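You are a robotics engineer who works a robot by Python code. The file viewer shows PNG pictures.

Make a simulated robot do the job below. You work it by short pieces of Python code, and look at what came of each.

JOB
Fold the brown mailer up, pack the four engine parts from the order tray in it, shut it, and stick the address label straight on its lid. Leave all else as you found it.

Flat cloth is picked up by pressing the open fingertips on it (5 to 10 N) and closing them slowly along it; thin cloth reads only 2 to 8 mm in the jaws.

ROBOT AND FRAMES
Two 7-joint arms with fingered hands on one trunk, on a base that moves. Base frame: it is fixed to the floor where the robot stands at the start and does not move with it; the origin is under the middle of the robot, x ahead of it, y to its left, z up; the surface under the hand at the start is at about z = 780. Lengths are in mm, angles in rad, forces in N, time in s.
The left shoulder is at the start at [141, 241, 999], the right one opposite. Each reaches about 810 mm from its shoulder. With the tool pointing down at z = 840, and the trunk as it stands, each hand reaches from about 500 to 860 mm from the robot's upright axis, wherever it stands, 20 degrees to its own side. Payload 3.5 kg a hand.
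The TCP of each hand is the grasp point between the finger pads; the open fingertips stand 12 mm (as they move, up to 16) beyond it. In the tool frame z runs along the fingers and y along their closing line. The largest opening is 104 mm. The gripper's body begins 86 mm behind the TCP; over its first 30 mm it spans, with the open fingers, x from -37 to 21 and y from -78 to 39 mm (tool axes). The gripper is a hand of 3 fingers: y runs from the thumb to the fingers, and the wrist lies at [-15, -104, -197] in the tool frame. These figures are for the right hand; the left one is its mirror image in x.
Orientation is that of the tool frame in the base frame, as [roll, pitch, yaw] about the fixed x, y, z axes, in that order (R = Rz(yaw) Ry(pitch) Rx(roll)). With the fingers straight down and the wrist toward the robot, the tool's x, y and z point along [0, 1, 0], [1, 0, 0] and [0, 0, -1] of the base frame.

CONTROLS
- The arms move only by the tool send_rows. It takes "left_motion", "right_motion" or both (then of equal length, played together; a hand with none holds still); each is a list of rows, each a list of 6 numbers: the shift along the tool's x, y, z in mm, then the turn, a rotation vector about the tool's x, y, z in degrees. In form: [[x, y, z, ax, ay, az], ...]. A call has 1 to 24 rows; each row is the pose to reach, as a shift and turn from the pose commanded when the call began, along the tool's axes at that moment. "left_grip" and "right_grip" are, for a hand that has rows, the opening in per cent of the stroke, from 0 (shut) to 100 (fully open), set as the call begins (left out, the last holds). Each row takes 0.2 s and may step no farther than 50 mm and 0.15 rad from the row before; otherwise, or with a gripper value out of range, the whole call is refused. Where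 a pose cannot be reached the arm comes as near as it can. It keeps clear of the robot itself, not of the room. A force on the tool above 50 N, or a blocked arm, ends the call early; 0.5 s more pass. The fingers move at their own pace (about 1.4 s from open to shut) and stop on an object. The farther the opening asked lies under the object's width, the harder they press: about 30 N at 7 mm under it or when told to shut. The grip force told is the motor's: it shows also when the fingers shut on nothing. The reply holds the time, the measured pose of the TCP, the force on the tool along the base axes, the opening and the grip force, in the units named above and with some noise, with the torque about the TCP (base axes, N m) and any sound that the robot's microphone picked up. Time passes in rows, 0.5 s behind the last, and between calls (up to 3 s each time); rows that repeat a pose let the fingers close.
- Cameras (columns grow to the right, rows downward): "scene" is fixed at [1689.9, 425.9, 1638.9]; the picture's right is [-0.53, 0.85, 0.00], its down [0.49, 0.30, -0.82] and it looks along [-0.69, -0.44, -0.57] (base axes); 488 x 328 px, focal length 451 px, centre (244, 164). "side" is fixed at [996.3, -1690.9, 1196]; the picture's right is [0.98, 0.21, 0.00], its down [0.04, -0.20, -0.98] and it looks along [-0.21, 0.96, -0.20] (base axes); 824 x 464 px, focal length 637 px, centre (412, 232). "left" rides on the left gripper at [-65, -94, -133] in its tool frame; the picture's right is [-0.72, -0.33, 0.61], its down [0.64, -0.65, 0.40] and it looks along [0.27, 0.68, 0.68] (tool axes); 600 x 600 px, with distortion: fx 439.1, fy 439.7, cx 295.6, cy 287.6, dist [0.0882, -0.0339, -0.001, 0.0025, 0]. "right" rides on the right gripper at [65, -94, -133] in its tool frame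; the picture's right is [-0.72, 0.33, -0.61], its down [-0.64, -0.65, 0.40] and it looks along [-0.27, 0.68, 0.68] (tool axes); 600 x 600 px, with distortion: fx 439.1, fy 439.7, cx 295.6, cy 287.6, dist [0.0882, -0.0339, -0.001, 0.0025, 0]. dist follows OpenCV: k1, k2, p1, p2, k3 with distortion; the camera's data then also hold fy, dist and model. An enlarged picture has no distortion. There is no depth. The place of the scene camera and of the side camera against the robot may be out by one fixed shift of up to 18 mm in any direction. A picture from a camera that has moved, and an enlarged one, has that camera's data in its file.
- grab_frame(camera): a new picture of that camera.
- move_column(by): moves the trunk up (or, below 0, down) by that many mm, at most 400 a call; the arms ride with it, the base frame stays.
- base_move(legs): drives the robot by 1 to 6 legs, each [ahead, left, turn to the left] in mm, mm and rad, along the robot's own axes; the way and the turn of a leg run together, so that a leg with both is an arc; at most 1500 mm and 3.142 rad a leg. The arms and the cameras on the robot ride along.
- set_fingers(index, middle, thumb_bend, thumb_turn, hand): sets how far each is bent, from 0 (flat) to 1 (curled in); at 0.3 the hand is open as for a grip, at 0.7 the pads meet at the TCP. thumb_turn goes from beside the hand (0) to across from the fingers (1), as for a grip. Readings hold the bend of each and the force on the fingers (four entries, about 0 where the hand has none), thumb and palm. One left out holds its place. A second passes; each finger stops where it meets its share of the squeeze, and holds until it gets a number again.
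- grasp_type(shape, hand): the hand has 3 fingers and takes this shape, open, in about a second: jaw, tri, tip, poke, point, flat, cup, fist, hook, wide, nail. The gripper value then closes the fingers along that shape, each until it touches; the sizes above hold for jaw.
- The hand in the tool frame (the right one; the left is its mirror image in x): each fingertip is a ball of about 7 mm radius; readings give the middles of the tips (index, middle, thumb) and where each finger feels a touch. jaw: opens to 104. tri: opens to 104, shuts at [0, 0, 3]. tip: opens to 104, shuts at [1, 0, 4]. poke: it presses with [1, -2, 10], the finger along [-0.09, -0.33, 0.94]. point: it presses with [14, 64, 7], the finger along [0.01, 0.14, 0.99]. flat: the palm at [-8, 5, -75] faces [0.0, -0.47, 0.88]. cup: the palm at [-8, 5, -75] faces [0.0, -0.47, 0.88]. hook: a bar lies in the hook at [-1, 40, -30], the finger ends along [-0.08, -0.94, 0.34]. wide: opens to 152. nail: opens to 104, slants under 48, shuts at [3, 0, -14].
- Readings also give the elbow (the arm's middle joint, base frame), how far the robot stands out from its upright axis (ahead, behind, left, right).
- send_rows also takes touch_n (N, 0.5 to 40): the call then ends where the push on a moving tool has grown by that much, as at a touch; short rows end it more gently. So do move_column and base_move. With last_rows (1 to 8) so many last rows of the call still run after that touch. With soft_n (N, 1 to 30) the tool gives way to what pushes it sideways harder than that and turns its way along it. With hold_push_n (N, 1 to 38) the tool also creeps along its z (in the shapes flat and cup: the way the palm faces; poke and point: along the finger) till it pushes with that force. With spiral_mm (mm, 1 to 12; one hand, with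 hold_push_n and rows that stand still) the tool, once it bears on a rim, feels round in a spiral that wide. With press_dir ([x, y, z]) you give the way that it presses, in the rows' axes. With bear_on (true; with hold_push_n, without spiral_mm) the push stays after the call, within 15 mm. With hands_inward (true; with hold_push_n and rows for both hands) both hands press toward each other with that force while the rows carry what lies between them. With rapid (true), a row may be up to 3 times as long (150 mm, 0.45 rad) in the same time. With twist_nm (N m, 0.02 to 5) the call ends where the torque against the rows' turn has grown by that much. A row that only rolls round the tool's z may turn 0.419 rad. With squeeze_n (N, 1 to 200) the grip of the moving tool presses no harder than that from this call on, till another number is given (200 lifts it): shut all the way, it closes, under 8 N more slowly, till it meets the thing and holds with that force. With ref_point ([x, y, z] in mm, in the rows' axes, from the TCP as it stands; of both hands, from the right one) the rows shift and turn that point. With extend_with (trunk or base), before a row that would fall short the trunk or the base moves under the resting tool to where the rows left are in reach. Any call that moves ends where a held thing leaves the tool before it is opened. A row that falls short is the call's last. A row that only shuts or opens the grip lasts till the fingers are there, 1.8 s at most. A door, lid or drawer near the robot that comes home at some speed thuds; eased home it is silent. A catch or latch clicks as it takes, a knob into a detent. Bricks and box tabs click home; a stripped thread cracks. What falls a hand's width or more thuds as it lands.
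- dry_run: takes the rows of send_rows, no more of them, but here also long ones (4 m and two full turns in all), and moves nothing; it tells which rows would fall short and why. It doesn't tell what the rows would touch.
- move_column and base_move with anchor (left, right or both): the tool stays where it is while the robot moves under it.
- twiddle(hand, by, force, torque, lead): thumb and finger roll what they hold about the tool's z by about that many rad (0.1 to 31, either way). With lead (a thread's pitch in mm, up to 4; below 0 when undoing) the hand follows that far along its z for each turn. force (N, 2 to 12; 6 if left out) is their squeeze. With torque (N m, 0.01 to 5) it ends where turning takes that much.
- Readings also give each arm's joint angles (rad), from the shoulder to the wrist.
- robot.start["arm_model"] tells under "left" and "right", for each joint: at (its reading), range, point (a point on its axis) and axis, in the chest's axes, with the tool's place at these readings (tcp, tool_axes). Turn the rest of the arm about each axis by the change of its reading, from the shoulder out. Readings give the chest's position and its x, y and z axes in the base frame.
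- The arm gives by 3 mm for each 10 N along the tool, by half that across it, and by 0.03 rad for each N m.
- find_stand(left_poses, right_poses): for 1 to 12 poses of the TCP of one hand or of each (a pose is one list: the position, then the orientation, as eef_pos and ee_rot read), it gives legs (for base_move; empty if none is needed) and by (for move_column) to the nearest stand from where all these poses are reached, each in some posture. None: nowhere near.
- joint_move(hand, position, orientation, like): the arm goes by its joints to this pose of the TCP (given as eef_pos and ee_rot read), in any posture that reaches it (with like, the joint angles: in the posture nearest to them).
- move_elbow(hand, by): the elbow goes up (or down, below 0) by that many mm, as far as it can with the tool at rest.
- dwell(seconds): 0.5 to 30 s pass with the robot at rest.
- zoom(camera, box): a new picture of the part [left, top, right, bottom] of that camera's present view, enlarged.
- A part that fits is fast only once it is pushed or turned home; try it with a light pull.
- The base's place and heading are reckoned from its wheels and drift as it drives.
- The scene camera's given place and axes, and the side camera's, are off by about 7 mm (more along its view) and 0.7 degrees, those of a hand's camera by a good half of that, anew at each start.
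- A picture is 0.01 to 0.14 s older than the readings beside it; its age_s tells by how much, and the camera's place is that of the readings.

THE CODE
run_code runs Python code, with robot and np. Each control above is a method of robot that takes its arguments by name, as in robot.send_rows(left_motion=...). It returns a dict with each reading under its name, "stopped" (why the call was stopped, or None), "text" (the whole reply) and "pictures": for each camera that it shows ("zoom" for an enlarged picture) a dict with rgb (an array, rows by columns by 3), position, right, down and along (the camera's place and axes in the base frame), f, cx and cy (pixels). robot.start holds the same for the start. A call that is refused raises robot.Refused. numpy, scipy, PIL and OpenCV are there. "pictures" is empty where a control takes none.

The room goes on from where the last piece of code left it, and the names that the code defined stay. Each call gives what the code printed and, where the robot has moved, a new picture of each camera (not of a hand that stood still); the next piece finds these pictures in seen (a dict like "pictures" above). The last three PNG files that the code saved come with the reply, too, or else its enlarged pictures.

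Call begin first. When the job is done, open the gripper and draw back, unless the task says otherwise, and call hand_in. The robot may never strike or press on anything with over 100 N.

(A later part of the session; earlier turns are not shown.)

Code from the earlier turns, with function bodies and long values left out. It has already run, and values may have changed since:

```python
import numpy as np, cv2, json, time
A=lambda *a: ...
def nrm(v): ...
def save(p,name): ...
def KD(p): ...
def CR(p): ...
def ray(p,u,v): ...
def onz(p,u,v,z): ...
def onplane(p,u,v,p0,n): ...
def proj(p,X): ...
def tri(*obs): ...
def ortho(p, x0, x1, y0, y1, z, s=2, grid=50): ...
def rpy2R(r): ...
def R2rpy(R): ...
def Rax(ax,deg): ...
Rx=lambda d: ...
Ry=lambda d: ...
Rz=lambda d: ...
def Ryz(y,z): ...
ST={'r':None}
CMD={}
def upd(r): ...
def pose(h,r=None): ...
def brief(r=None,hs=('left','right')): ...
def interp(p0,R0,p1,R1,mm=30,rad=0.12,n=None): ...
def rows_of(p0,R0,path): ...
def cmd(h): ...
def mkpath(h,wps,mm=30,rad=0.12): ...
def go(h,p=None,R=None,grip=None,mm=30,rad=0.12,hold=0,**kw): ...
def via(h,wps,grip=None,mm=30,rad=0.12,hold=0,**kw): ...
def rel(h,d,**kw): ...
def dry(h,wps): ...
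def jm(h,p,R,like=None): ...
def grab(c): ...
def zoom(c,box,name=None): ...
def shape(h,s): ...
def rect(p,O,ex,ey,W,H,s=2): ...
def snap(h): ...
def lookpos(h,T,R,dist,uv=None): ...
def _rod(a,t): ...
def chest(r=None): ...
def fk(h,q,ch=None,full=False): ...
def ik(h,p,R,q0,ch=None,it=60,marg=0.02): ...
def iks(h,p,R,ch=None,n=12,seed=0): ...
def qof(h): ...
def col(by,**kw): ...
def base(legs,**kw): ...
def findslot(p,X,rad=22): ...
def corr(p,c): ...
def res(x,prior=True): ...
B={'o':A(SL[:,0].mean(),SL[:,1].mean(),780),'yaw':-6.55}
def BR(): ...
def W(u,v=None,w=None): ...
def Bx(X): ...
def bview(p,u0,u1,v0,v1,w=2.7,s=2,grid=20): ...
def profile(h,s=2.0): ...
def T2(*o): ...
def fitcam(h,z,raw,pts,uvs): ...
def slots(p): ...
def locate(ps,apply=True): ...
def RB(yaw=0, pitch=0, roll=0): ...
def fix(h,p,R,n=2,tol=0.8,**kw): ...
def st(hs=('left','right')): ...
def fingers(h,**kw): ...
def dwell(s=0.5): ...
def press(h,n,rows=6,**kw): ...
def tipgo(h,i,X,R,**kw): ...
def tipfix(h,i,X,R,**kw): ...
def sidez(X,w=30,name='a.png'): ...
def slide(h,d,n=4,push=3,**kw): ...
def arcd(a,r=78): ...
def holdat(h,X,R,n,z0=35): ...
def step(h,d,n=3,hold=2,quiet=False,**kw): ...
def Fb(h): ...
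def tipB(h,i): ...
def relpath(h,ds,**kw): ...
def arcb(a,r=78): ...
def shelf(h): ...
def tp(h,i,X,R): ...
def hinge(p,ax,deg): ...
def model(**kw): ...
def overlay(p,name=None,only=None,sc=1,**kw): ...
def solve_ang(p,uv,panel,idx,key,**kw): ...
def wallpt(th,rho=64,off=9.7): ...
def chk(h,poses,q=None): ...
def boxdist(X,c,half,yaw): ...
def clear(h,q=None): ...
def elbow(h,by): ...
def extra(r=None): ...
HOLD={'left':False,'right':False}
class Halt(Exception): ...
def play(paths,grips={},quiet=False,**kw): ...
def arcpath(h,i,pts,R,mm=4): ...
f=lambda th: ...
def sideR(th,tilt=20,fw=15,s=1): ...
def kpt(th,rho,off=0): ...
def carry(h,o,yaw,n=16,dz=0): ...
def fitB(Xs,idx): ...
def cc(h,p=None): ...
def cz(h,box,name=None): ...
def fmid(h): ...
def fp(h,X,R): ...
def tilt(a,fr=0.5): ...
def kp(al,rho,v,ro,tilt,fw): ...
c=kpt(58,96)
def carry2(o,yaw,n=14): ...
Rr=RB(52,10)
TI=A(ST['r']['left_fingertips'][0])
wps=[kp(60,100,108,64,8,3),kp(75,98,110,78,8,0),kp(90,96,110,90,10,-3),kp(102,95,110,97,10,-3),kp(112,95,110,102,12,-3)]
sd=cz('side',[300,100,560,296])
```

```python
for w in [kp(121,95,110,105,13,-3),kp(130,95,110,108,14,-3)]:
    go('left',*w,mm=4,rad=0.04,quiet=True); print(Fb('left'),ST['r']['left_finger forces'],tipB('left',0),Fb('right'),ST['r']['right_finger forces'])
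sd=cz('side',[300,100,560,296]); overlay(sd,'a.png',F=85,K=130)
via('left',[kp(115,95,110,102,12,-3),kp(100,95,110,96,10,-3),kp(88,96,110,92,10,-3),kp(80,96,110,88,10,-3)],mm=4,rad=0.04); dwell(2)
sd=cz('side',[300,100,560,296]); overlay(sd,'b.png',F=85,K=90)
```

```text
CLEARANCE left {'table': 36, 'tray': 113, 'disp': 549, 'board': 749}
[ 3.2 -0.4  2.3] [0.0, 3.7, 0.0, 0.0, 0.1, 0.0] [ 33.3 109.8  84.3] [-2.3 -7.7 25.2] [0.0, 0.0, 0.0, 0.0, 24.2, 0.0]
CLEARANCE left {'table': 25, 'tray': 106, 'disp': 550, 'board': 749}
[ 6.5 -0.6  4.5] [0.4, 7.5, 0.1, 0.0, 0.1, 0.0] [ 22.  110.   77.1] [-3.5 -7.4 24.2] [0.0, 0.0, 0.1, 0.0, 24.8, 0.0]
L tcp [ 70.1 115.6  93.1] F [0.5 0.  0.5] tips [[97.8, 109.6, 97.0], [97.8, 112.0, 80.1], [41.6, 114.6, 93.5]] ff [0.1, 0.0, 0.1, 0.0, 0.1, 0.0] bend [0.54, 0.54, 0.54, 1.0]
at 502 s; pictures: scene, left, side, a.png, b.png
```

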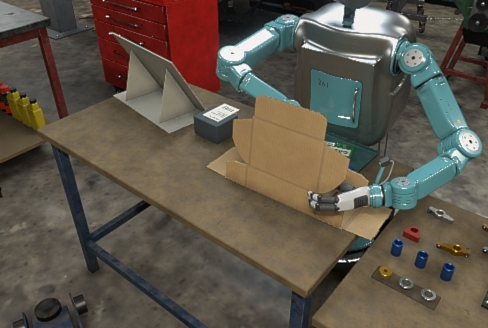

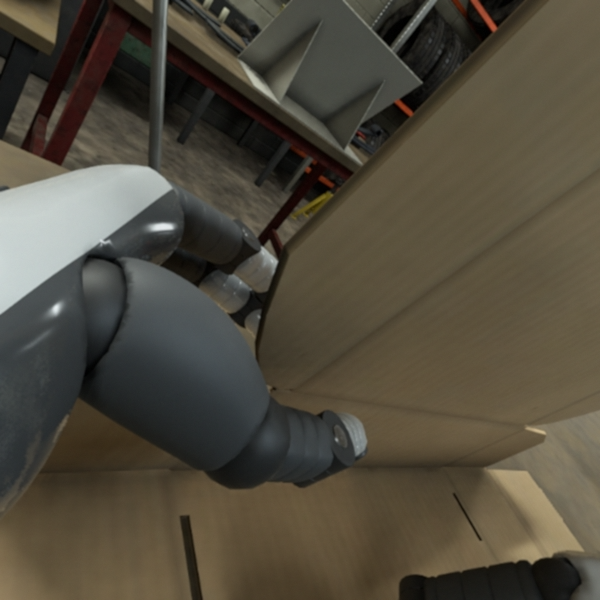

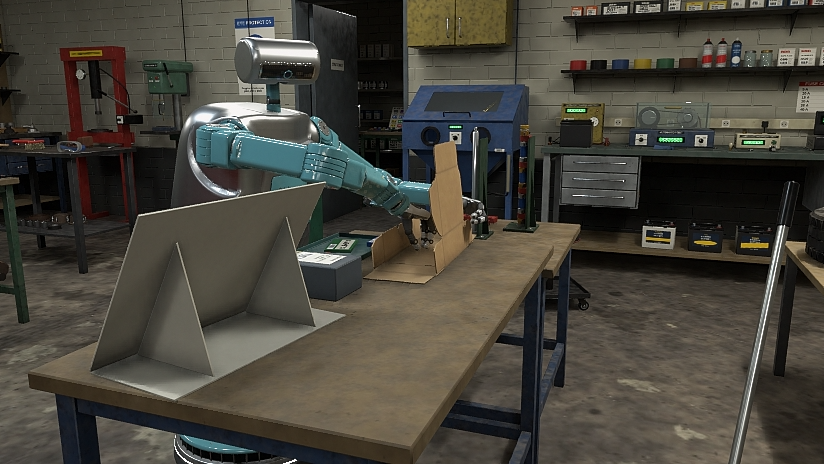

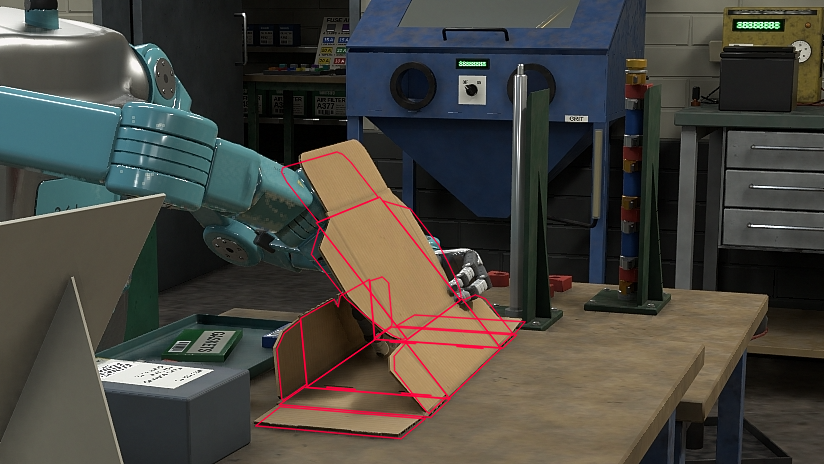

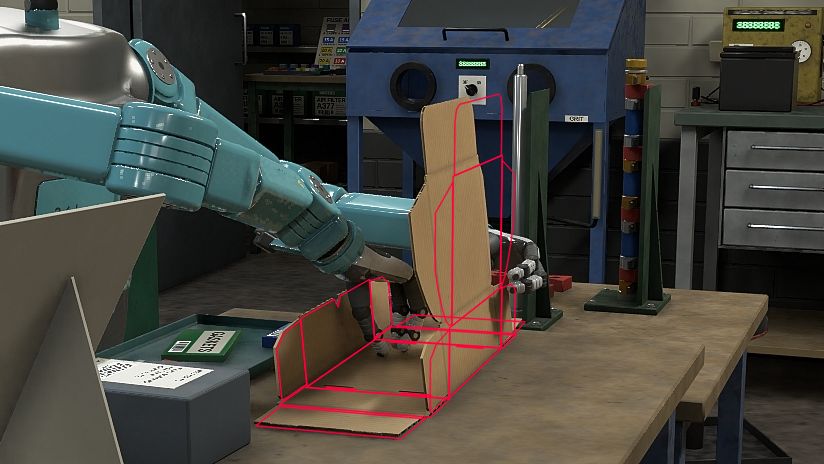

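```python
def angs(name):
    z=cz('side',[355,195,495,290]); return z
ims=[]
for k in range(2):
    z=cz('side',[350,190,490,290]); ims.append(overlay(z,F=85,K=95,only=['F','FR','K','KR','base']))
    if k==0: dwell(30)
save(np.vstack(ims),'a.png')
```

```text
at 532 s; pictures: scene, side, a.png
```

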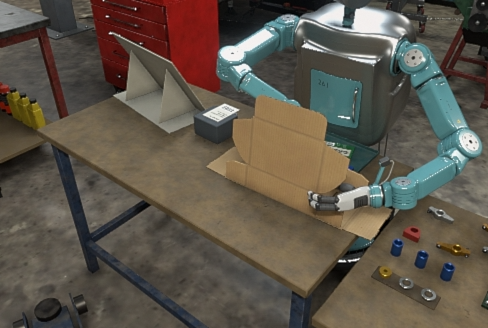

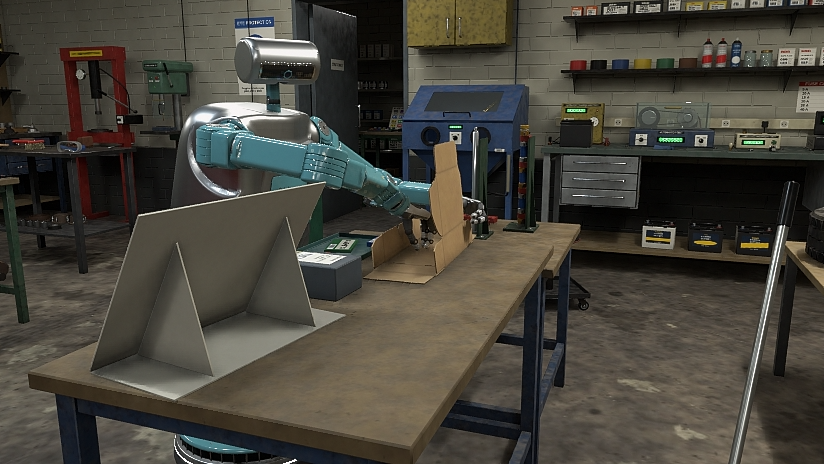

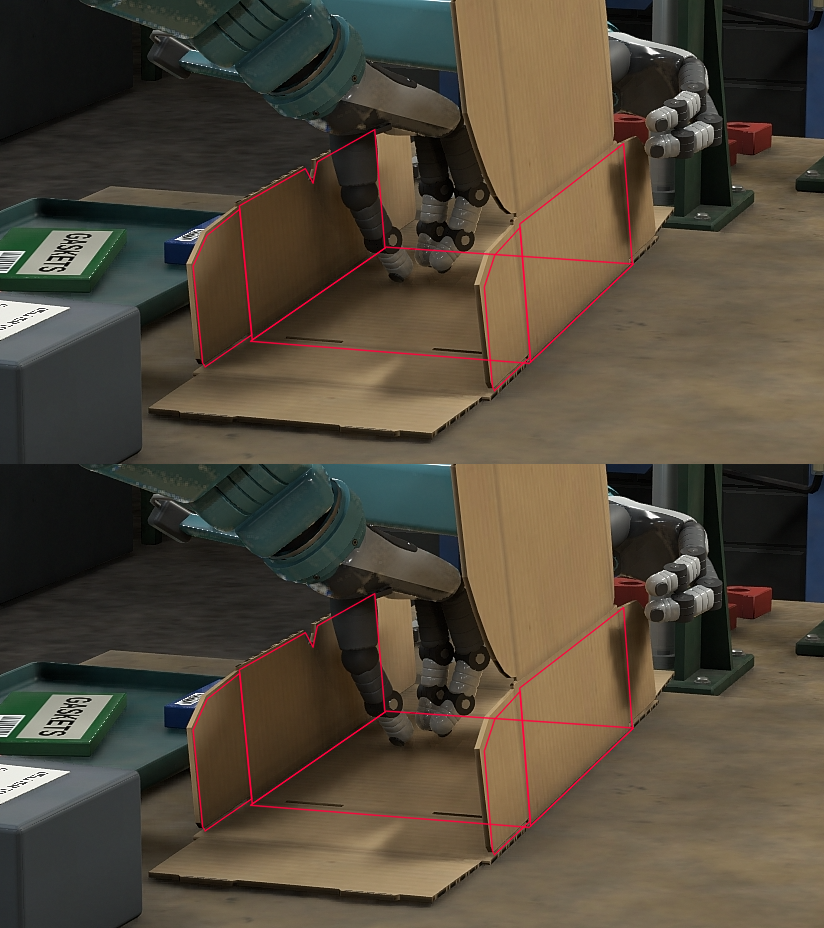

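```python
tipgo('left',2,W(62,112,90),None if False else cmd('left')[1],mm=4,quiet=True)
tipgo('left',2,W(78,112,90),cmd('left')[1],mm=2,hold=2)
tipgo('left',2,W(52,112,90),cmd('left')[1],mm=4,hold=2,quiet=True)
z=cz('side',[350,190,490,290]); overlay(z,'a.png',F=85,K=90,only=['F','FR','K','KR','base'])
```

```text
L tcp [103.9 112.1  89.8] F [-0.2 -0.4  0. ] tips [[131.6, 106.1, 93.7], [131.6, 108.5, 76.9], [75.4, 111.0, 90.2]] ff [0.1, 0.0, 0.1, 0.0, 0.3, 0.0] bend [0.54, 0.54, 0.54, 1.0]
at 537 s; pictures: scene, left, side, a.png
```

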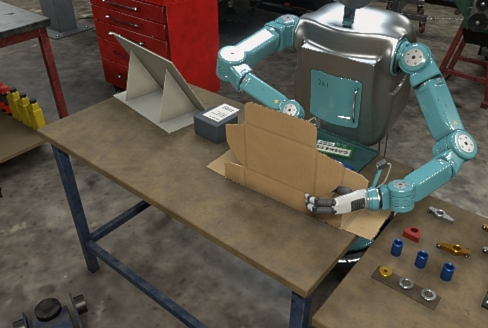

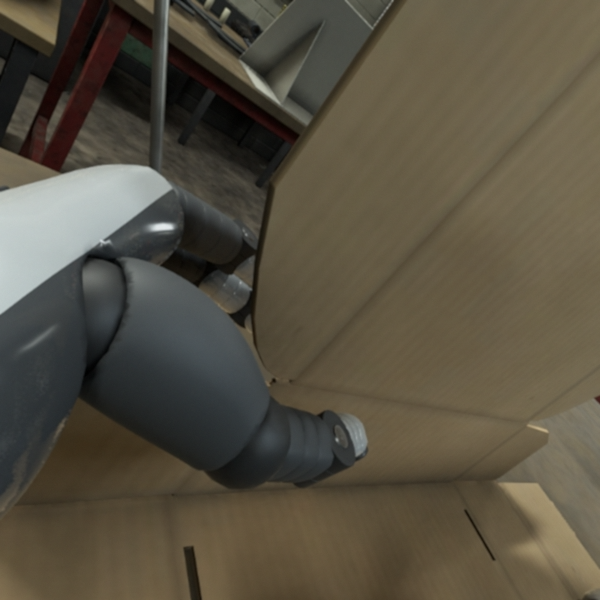

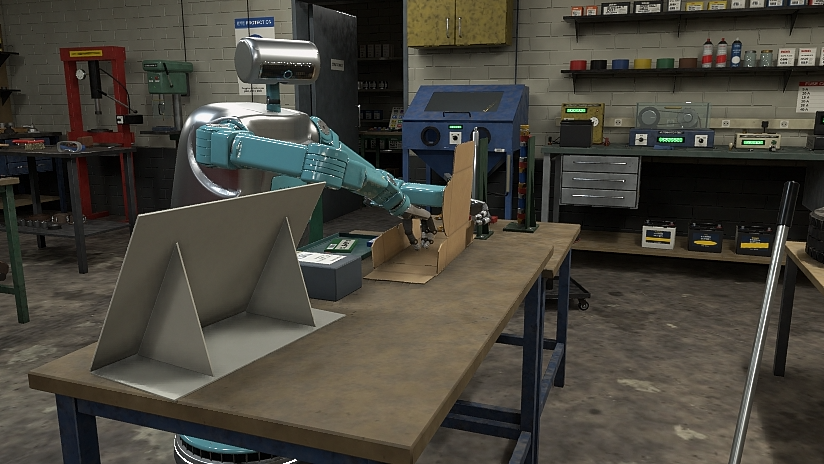

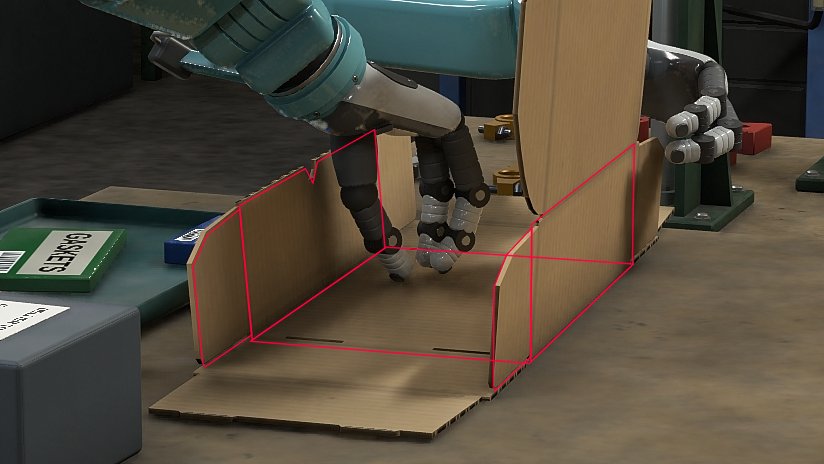

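```python
def earpt(ph,su,sv,r=58,off=9.7):
    t=np.radians(ph); return A(su*(82-r*np.sin(t)+off*np.cos(t)), sv*(124.5+r*np.cos(t)+off*np.sin(t)))
Rl=sideR(90,30,0)
R0=cmd('left')[1]
via('left',[fp('left',W(108,225,90),R0),fp('left',W(108,225,42),Rl),fp('left',W(100,183,38),Rl)],mm=10,rad=0.06)
wps=[fp('left',W(*earpt(ph,1,1),38),Rl) for ph in(0,15,30,45,60,75,90,105,115,124)]
chk('left',wps[::3])
via('left',wps[:7],mm=5); print(Fb('left'))
z=cz('side',[350,190,490,290]); overlay(z,'a.png',F=85,K=90,KL=90,only=['F','FR','K','KR','base','KL'])
overlay(cc('right'),'b.png',F=85,K=90,KL=90,only=['KL'])
```

```text
L tcp [ 71.4 183.5  42.1] F [-0.4  0.2 -0.1] tips [[99.2, 177.3, 45.1], [99.7, 185.4, 30.1], [43.0, 181.7, 40.8]] ff [0.1, 0.0, 0.1, 0.0, 0.0, 0.0] bend [0.54, 0.54, 0.54, 1.0]
  err 0.0 0.0 q [0.76, 0.98, -0.64, 1.45, 2.08, -0.66, 0.08] marg 0.78
  err 0.1 0.0 q [0.6, 1.11, -0.61, 1.67, 2.1, -0.53, 0.12] marg 0.76
  err 0.0 0.0 q [0.61, 1.15, -0.73, 1.83, 1.96, -0.36, 0.3] marg 0.68
  err 0.0 0.0 q [0.76, 1.12, -0.9, 1.87, 1.72, -0.29, 0.56] marg 0.64
L tcp [  5.5 146.6  48.7] F [13.9 15.2  7.3] tips [[33.0, 141.0, 52.5], [33.5, 149.0, 37.2], [-22.8, 144.0, 46.5]] ff [0.1, 19.4, 0.0, 0.0, 0.1, 0.0] bend [0.54, 0.54, 0.54, 1.0]
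Traceback (most recent call last):
  File "code76", line 9, in <module>
    via('left',wps[:7],mm=5); print(Fb('left'))
    ~~~^^^^^^^^^^^^^^^^^^^^^
  File "code52", line 32, in play
    if e>14 and 'hold_push_n' not in kw and 'soft_n' not in kw: st(tuple(paths)); raise Halt('fell short %s %.1f'%(h,e))
                                                                                  ^^^^^^^^^^^^^^^^^^^^^^^^^^^^^^^^^^^^^^
Halt: fell short left 15.4
at 549 s; pictures: scene, right, left, side
```

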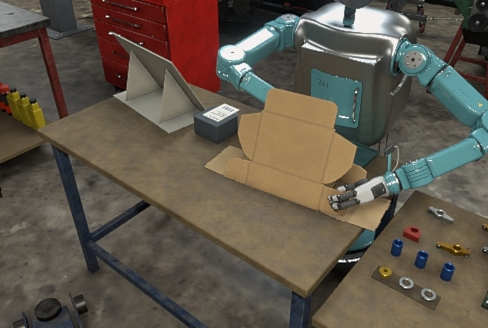

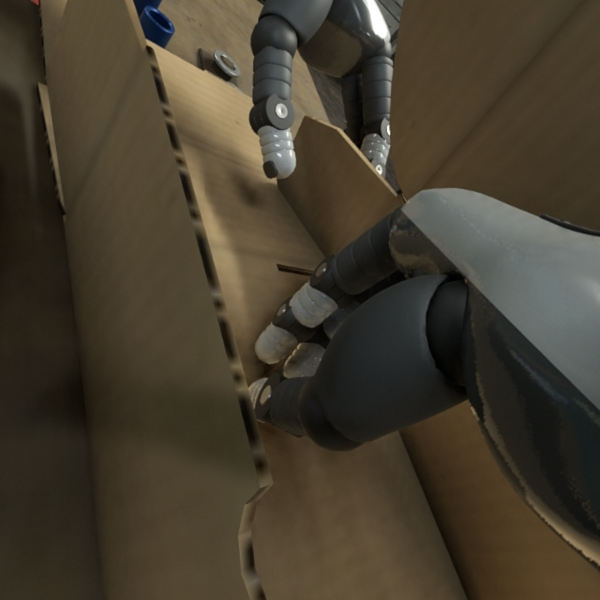

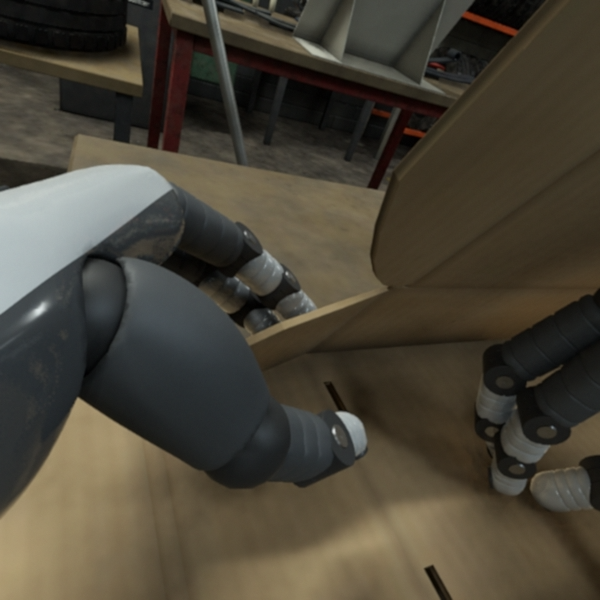

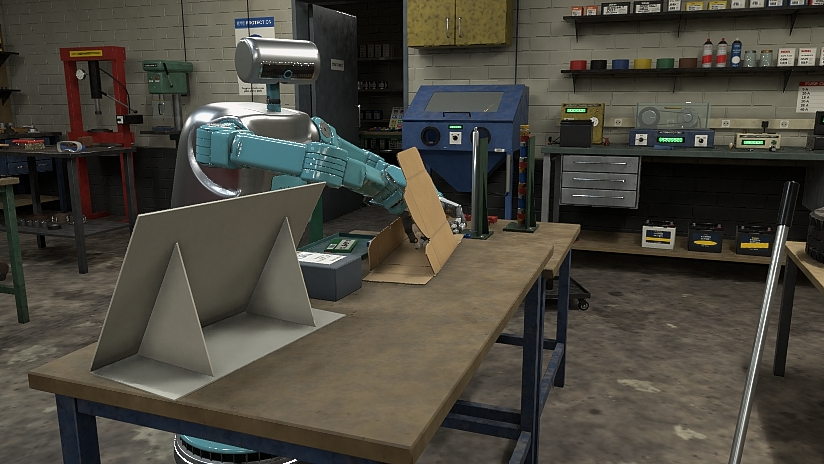

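```python
z=cz('side',[350,140,510,295],'a.png'); z=cz('scene',[290,160,410,240],'b.png'); z=cz('left',[200,250,440,490],'c.png')
CMD.clear()
step('left',[16,22,0],n=5); st(('right',))
```

```text
L tcp [ 13.3 155.2  45.5] F [ 4.  -0.9  1.3] tips [[41.6, 148.3, 49.4], [37.7, 157.5, 34.6], [-15.1, 153.4, 44.0]] ff [0.1, 3.5, 0.0, 0.0, 0.0, 0.0] bend [0.54, 0.58, 0.54, 1.0]
R tcp [-37.4  41.4  17.6] F [-5.9 -4.6 24. ] tips [[-35.1, 54.6, 15.6], [-21.9, 43.7, 16.1], [-43.6, 33.3, 12.8]] ff [0.0, 0.0, 0.0, 0.1, 24.4, 0.0] bend [0.66, 0.68, 0.67, 1.0]
at 551 s; pictures: scene, right, left, side, a.png, b.png, c.png
```

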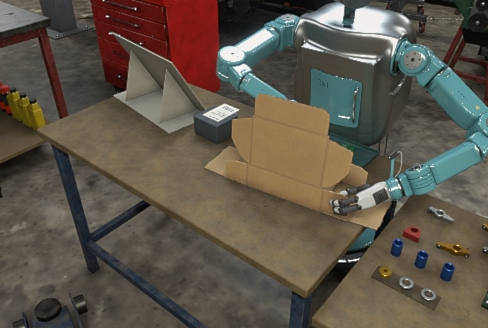

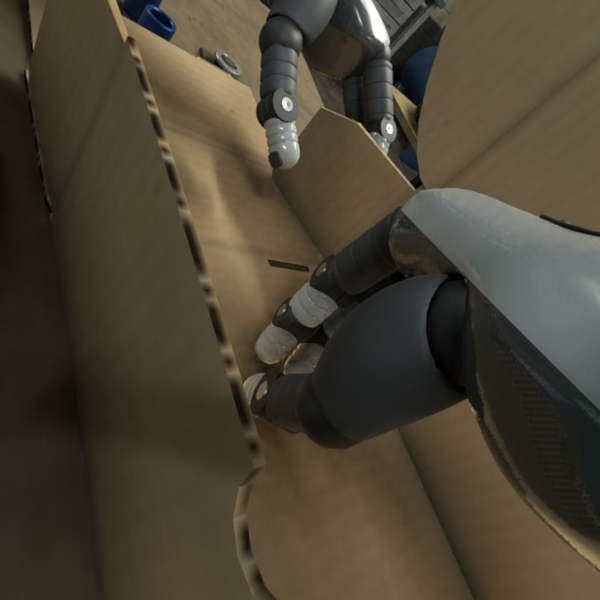

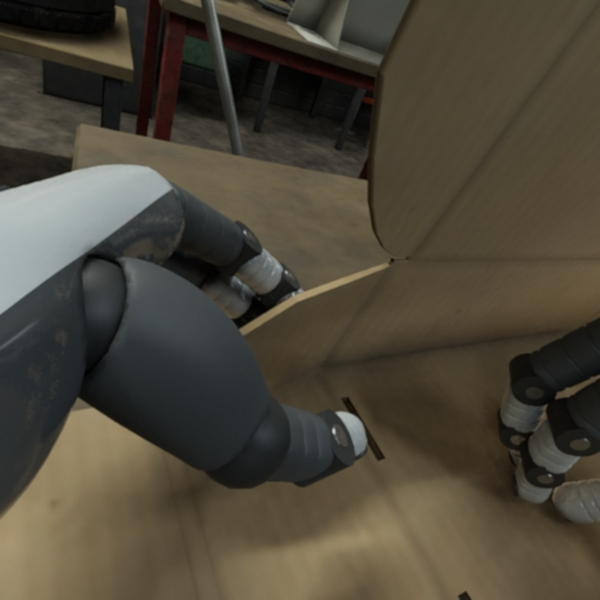

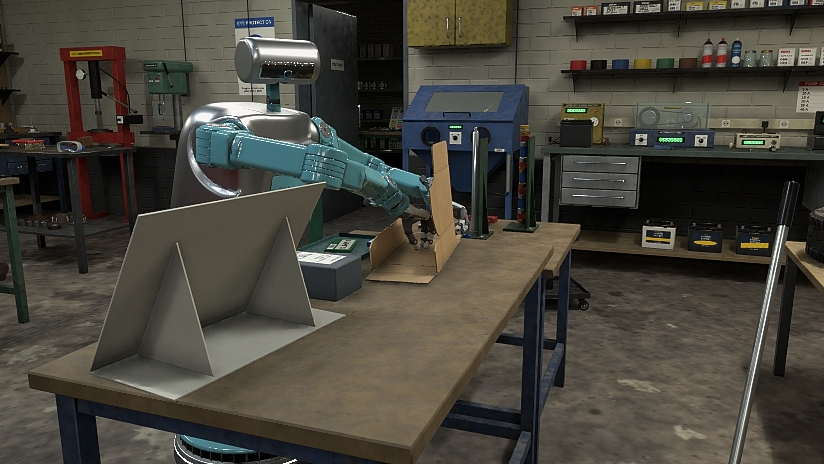

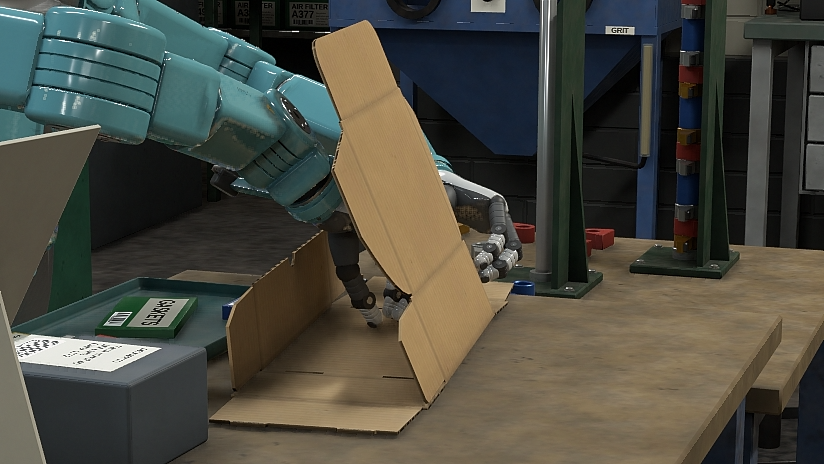

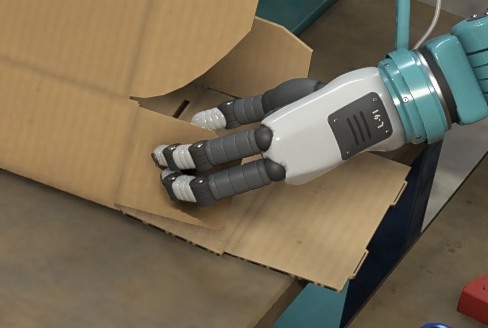

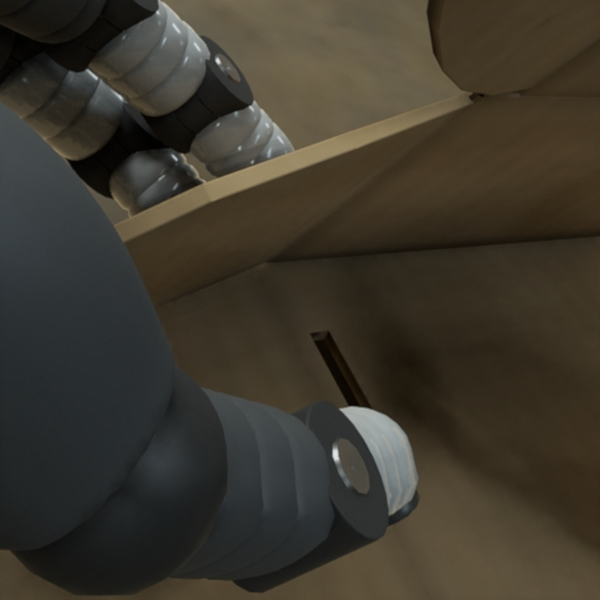

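```python
step('left',[25,25,0],n=6); step('left',[25,10,0],n=4)
pr=cc('right'); pl=cc('left'); 
z=cz('side',[350,190,490,290],'a.png'); s=cz('scene',[290,160,410,240],'b.png')
locate([pl,pr])
```

```text
L tcp [ 38.8 181.4  42.6] F [-0.4 -0.3 -0.6] tips [[67.0, 174.4, 46.4], [67.2, 183.0, 30.6], [10.4, 179.7, 41.2]] ff [0.0, 0.1, 0.1, 0.0, 0.1, 0.0] bend [0.54, 0.54, 0.54, 1.0]
L tcp [ 61.5 191.6  44.1] F [-0.2 -0.1 -0.1] tips [[89.8, 184.7, 47.9], [89.9, 193.3, 32.1], [33.1, 189.9, 42.7]] ff [0.0, 0.0, 0.0, 0.0, 0.2, 0.0] bend [0.54, 0.54, 0.54, 1.0]
[]
too few
at 554 s; pictures: scene, left, side, a.png, b.png
```

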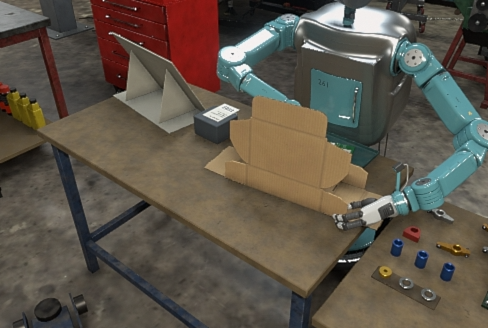

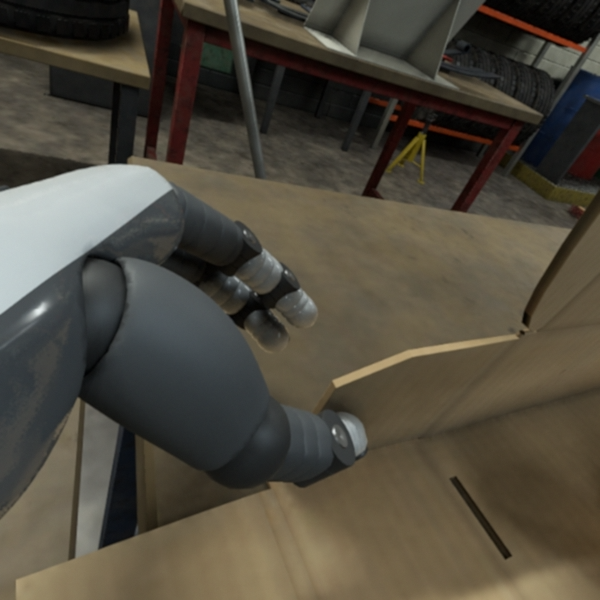

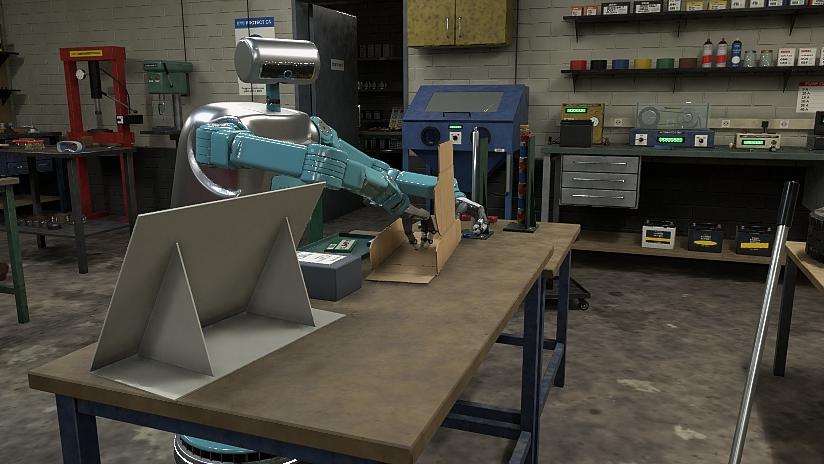

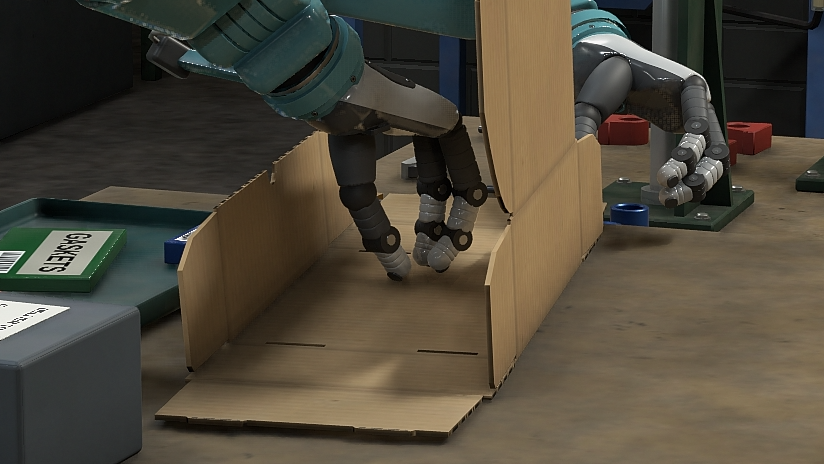

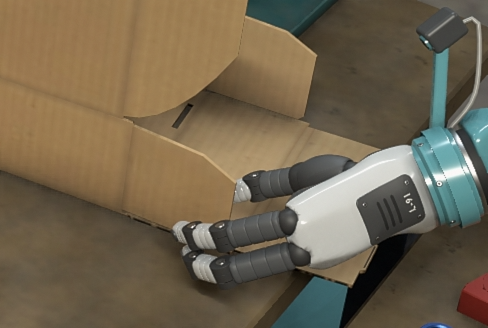

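```python
fitB([onz(pl,481,517,782.7),onz(s,183,116,782.7),onz(z,447,352,782.7),onz(z,296,345,782.7)],[0,1,2,3])
print(Bx([552,145,800]),Bx([502,-202,800]),tipB('left',2),tipB('right',2))
overlay(z,'a.png',F=85,K=90,only=['F','FR','K','KR','base'])
sc=cz('scene',[250,110,400,210],'b.png')
print(proj(sc,[[552,145,800],[502,-202,800]]))
```

```text
blank [654.23, -7.76, 0.18] rms 0.72
[-101.8  153.1   20. ] [-152.8 -193.8   20. ] [ 73.7 191.4  42.7] [-19.2  42.8  13.3]
[[332.3 219.8]
 [ 42.7  98.7]]
at 554 s; pictures: a.png, b.png
```

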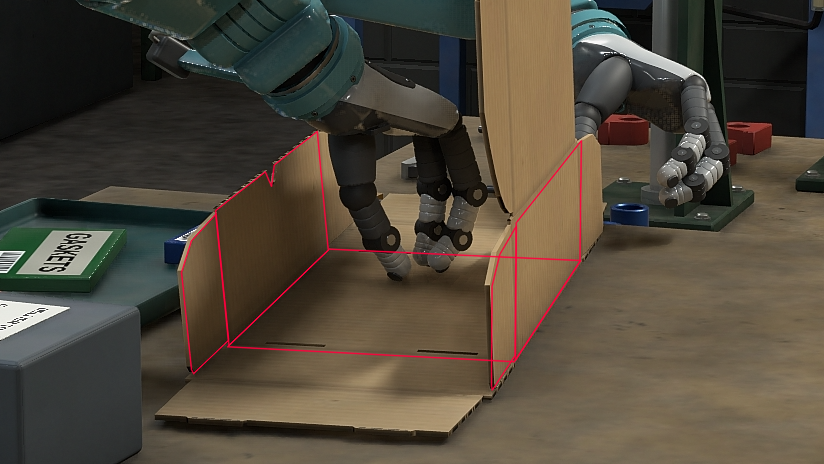

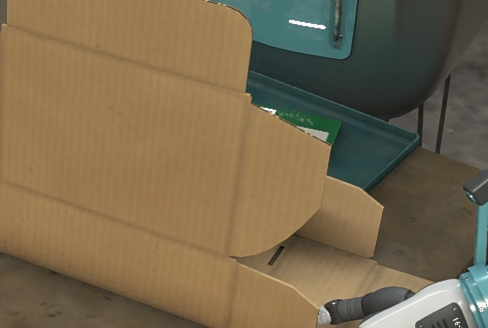

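```python
go('left',*fp('left',W(125,235,60),cmd('left')[1]),mm=8,quiet=True)
step('right',[0,0,100],n=5,quiet=True)
Rr=RB(0,1)
go('right',W(-8,20,125),Rr,grip=100,hold=6,quiet=True); fix('right',W(-3,20,110),Rr)
go('right',W(0,20,18),mm=8,touch_n=3)
go('right',W(33,20,17),mm=3,touch_n=3)
def press(h,n,rows=6,null=True,**kw):
    def one(rows):
        r=upd(robot.send_rows(**{h+'_motion':[[0]*6]*rows},hold_push_n=n,bear_on=True,**kw)); CMD.pop(h,None); extra(r); return r
    r=one(rows)
    for k in range(2 if null else 0):
        F=A(r[h+'_force']); F[2]=0
        if np.linalg.norm(F)<2.2: break
        d=pose(h)[1].T@(F*0.35); d=[float(d[0]),float(d[1]),0.,0,0,0]
        r=upd(robot.send_rows(**{h+'_motion':[d]*5},hold_push_n=n,bear_on=True,**kw)); CMD.pop(h,None); extra(r)
    st((h,)); return r
go('right',W(33,20,5),mm=3,touch_n=3,quiet=True); press('right',20)
B['o']=W(20,0,0)
pl=cc('left');pr=cc('right');locate([pl,pr])
z=cz('side',[350,190,490,290]);overlay(z,'a.png',F=85,K=90,only=['F','FR','K','KR','base','slotR1','slotR-1'])
```

```text
R tcp [-0.3 19.3 19.3] F [ 0.7 -1.2  0.5] tips [[59.0, 25.8, 17.7], [58.8, 9.4, 16.8], [-59.2, 19.2, 16.3]] ff [0.0, 0.0, 0.0, 0.0, 0.1, 0.1] bend [0.3, 0.3, 0.34, 0.98]
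R tcp [34.7 19.9 18.4] F [-0.4 -0.6  0. ] tips [[94.0, 26.6, 16.9], [93.8, 10.2, 16.0], [-24.2, 19.8, 15.3]] ff [0.0, 0.5, 0.1, 0.0, 0.0, 0.1] bend [0.3, 0.3, 0.34, 0.97]
touch at row 4
R tcp [31.  19.9 12.9] F [ 0.2  0.2 19.8] tips [[90.3, 26.4, 12.0], [92.2, 8.5, 10.5], [-26.7, 20.6, 10.0]] ff [0.0, 8.1, 0.1, 0.1, 12.0, 0.0] bend [0.3, 0.29, 0.38, 0.97]
[(0, [53.8, 117.4]), (0, [52.7, 119.5]), (2, [48.4, -121.6])]
blank [681.63, -8.33, -0.99] rms 0.7
at 575 s; pictures: scene, right, left, side, a.png
```

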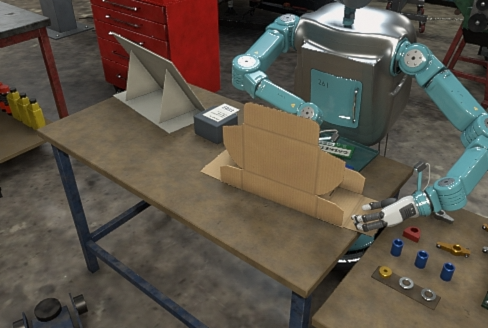

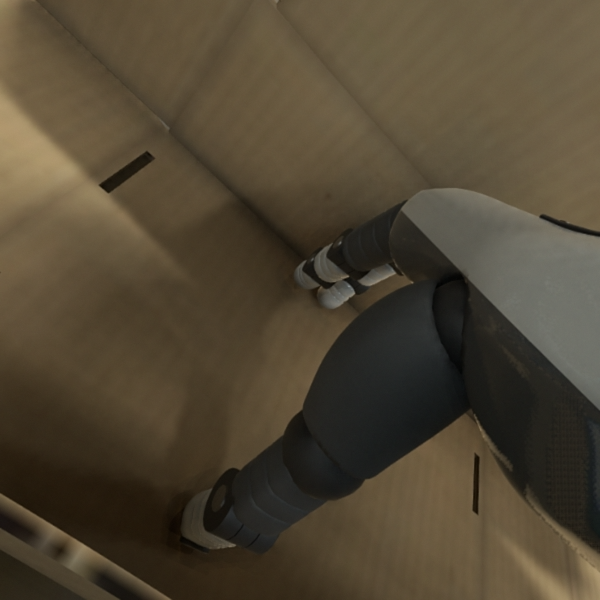

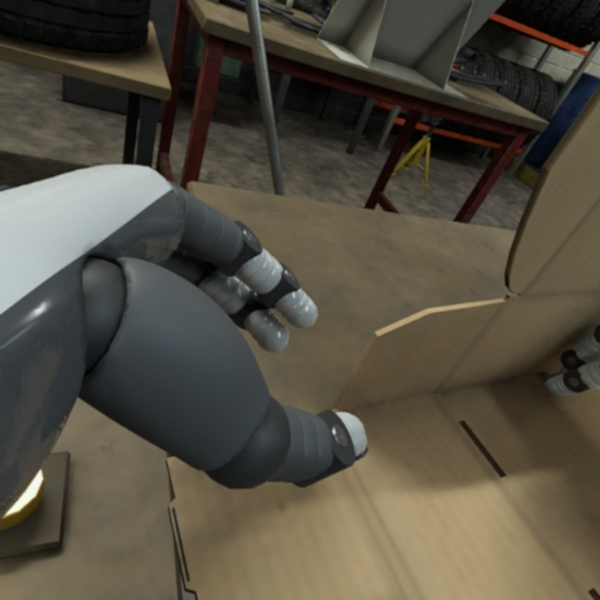

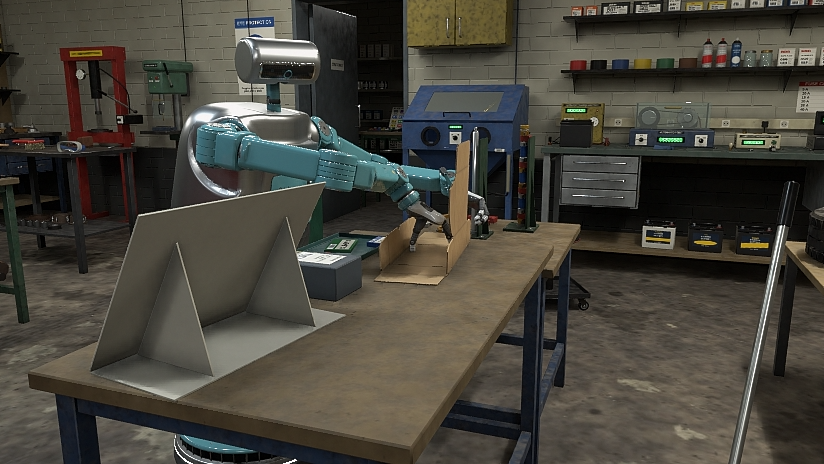

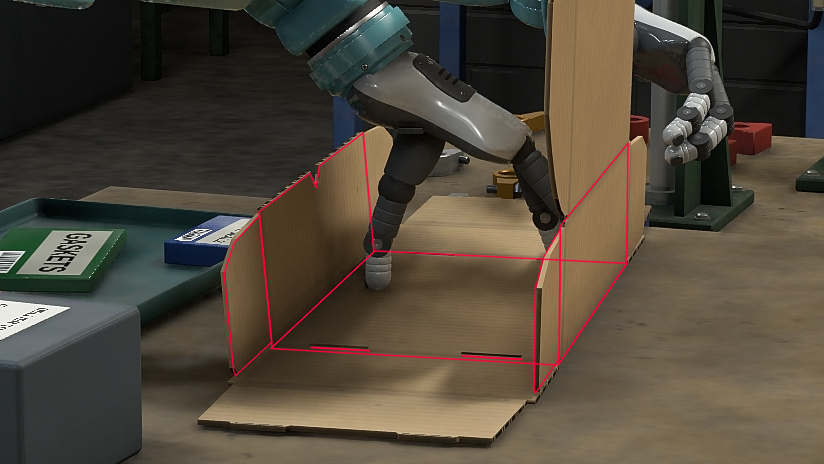

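```python
Rl=sideR(82,38,0)
def ep(h,i,ph,su,sv,z,R,r=58): return tp(h,i,W(*earpt(ph,su,sv,r),z),R)
via('left',[tp('left',1,W(108,225,30),Rl),tp('left',1,W(102,183,19),Rl)],mm=8,rad=0.06)
def sweep(h,wps,labels,lim=4,mm=4):
    for w,l in zip(wps,labels):
        go(h,*w,mm=mm,rad=0.05,quiet=True); F=Fb(h); ff=ST['r'][h+'_finger forces']; print(l,F,ff)
        if max(ff)>lim or np.linalg.norm(F)>lim+2: print('too much force'); return False
    return True
phs=[0,15,30,45,60,75,90]
ok=sweep('left',[ep('left',1,p,1,1,19,Rl) for p in phs],phs)
overlay(cc('right'),'b.png',F=85,K=88,KL=90,only=['KL'])
```

```text
L tcp [ 75.2 177.4  33.9] F [ 0.4 -0.6  0.1] tips [[104.1, 172.1, 34.3], [102.2, 182.9, 19.9], [47.0, 173.7, 34.6]] ff [0.0, 0.0, 0.1, 0.0, 0.0, 0.1] bend [0.54, 0.54, 0.54, 1.0]
0 [0.2 0.  0.3] [0.1, 0.0, 0.1, 0.0, 0.0, 0.0]
15 [0.7 0.4 0.2] [0.3, 0.3, 0.0, 0.0, 0.0, 0.1]
30 [2.2 0.3 1.6] [1.6, 0.4, 0.1, 0.0, 0.0, 0.1]
45 [ 3.5  1.  -0.1] [3.1, 0.1, 0.0, 0.0, 0.0, 0.0]
60 [ 0.8  1.1 -1. ] [1.5, 0.0, 0.0, 0.1, 0.0, 0.0]
75 [ 0.6  1.4 -0.4] [1.8, 0.0, 0.0, 0.0, 0.0, 0.0]
90 [-0.3  1.1  0. ] [0.9, 0.1, 0.0, 0.0, 0.0, 0.0]
at 590 s; pictures: scene, left, side, b.png
```

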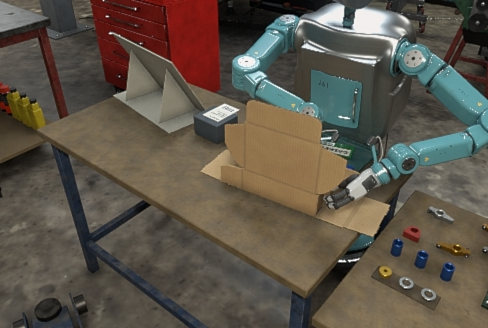

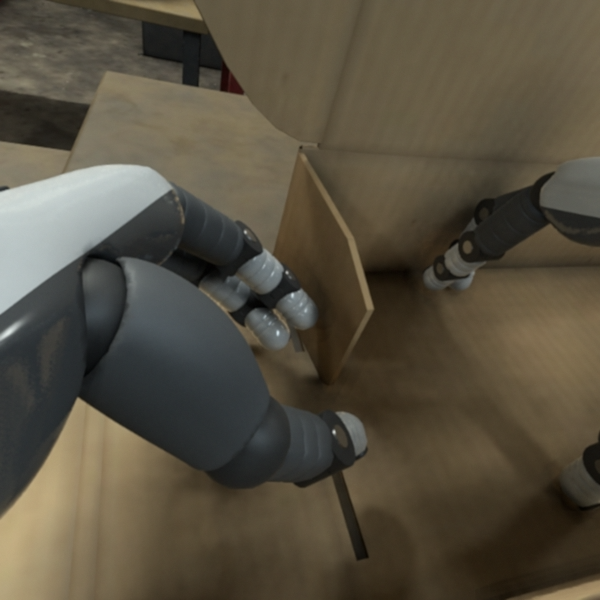

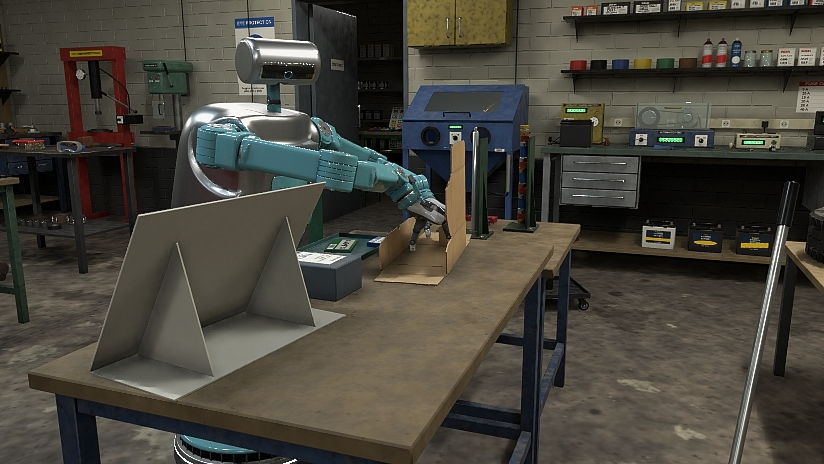

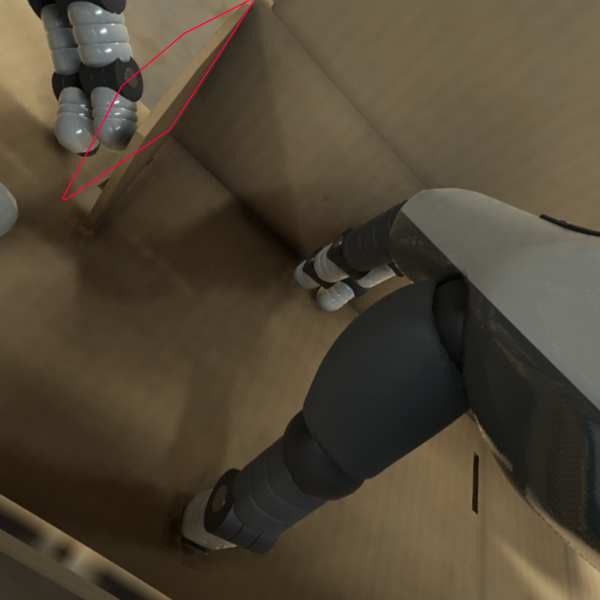

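```python
print(tipB('left',0))
phs=[110,118,125]
ok=sweep('left',[ep('left',0,p,1,1,34,Rl) for p in phs],phs)
overlay(cc('right'),'b.png',F=85,K=88,KL=125,only=['KL'])
via('left',[ep('left',0,p,1,1,34,Rl) for p in(110,90,70)],mm=5)
overlay(cc('right'),'a.png',F=85,K=88,KL=90,only=['KL'])
```

```text
[ 25.9 124.3  32.3]
110 [0.5 0.6 0.5] [0.8, 0.0, 0.0, 0.1, 0.0, 0.0]
118 [-0.2  0.5  0.3] [0.8, 0.0, 0.1, 0.0, 0.1, 0.1]
125 [-0.2 -0.2  1.1] [0.8, 0.0, 0.0, 0.0, 0.0, 0.0]
L tcp [  2.4 160.4  33.1] F [-0.2 -0.6 -0.1] tips [[31.1, 155.9, 32.4], [29.1, 167.0, 20.1], [-25.8, 156.6, 33.9]] ff [0.2, 0.0, 0.0, 0.0, 0.0, 0.0] bend [0.54, 0.54, 0.54, 1.0]
at 599 s; pictures: scene, left, side, b.png, a.png
```

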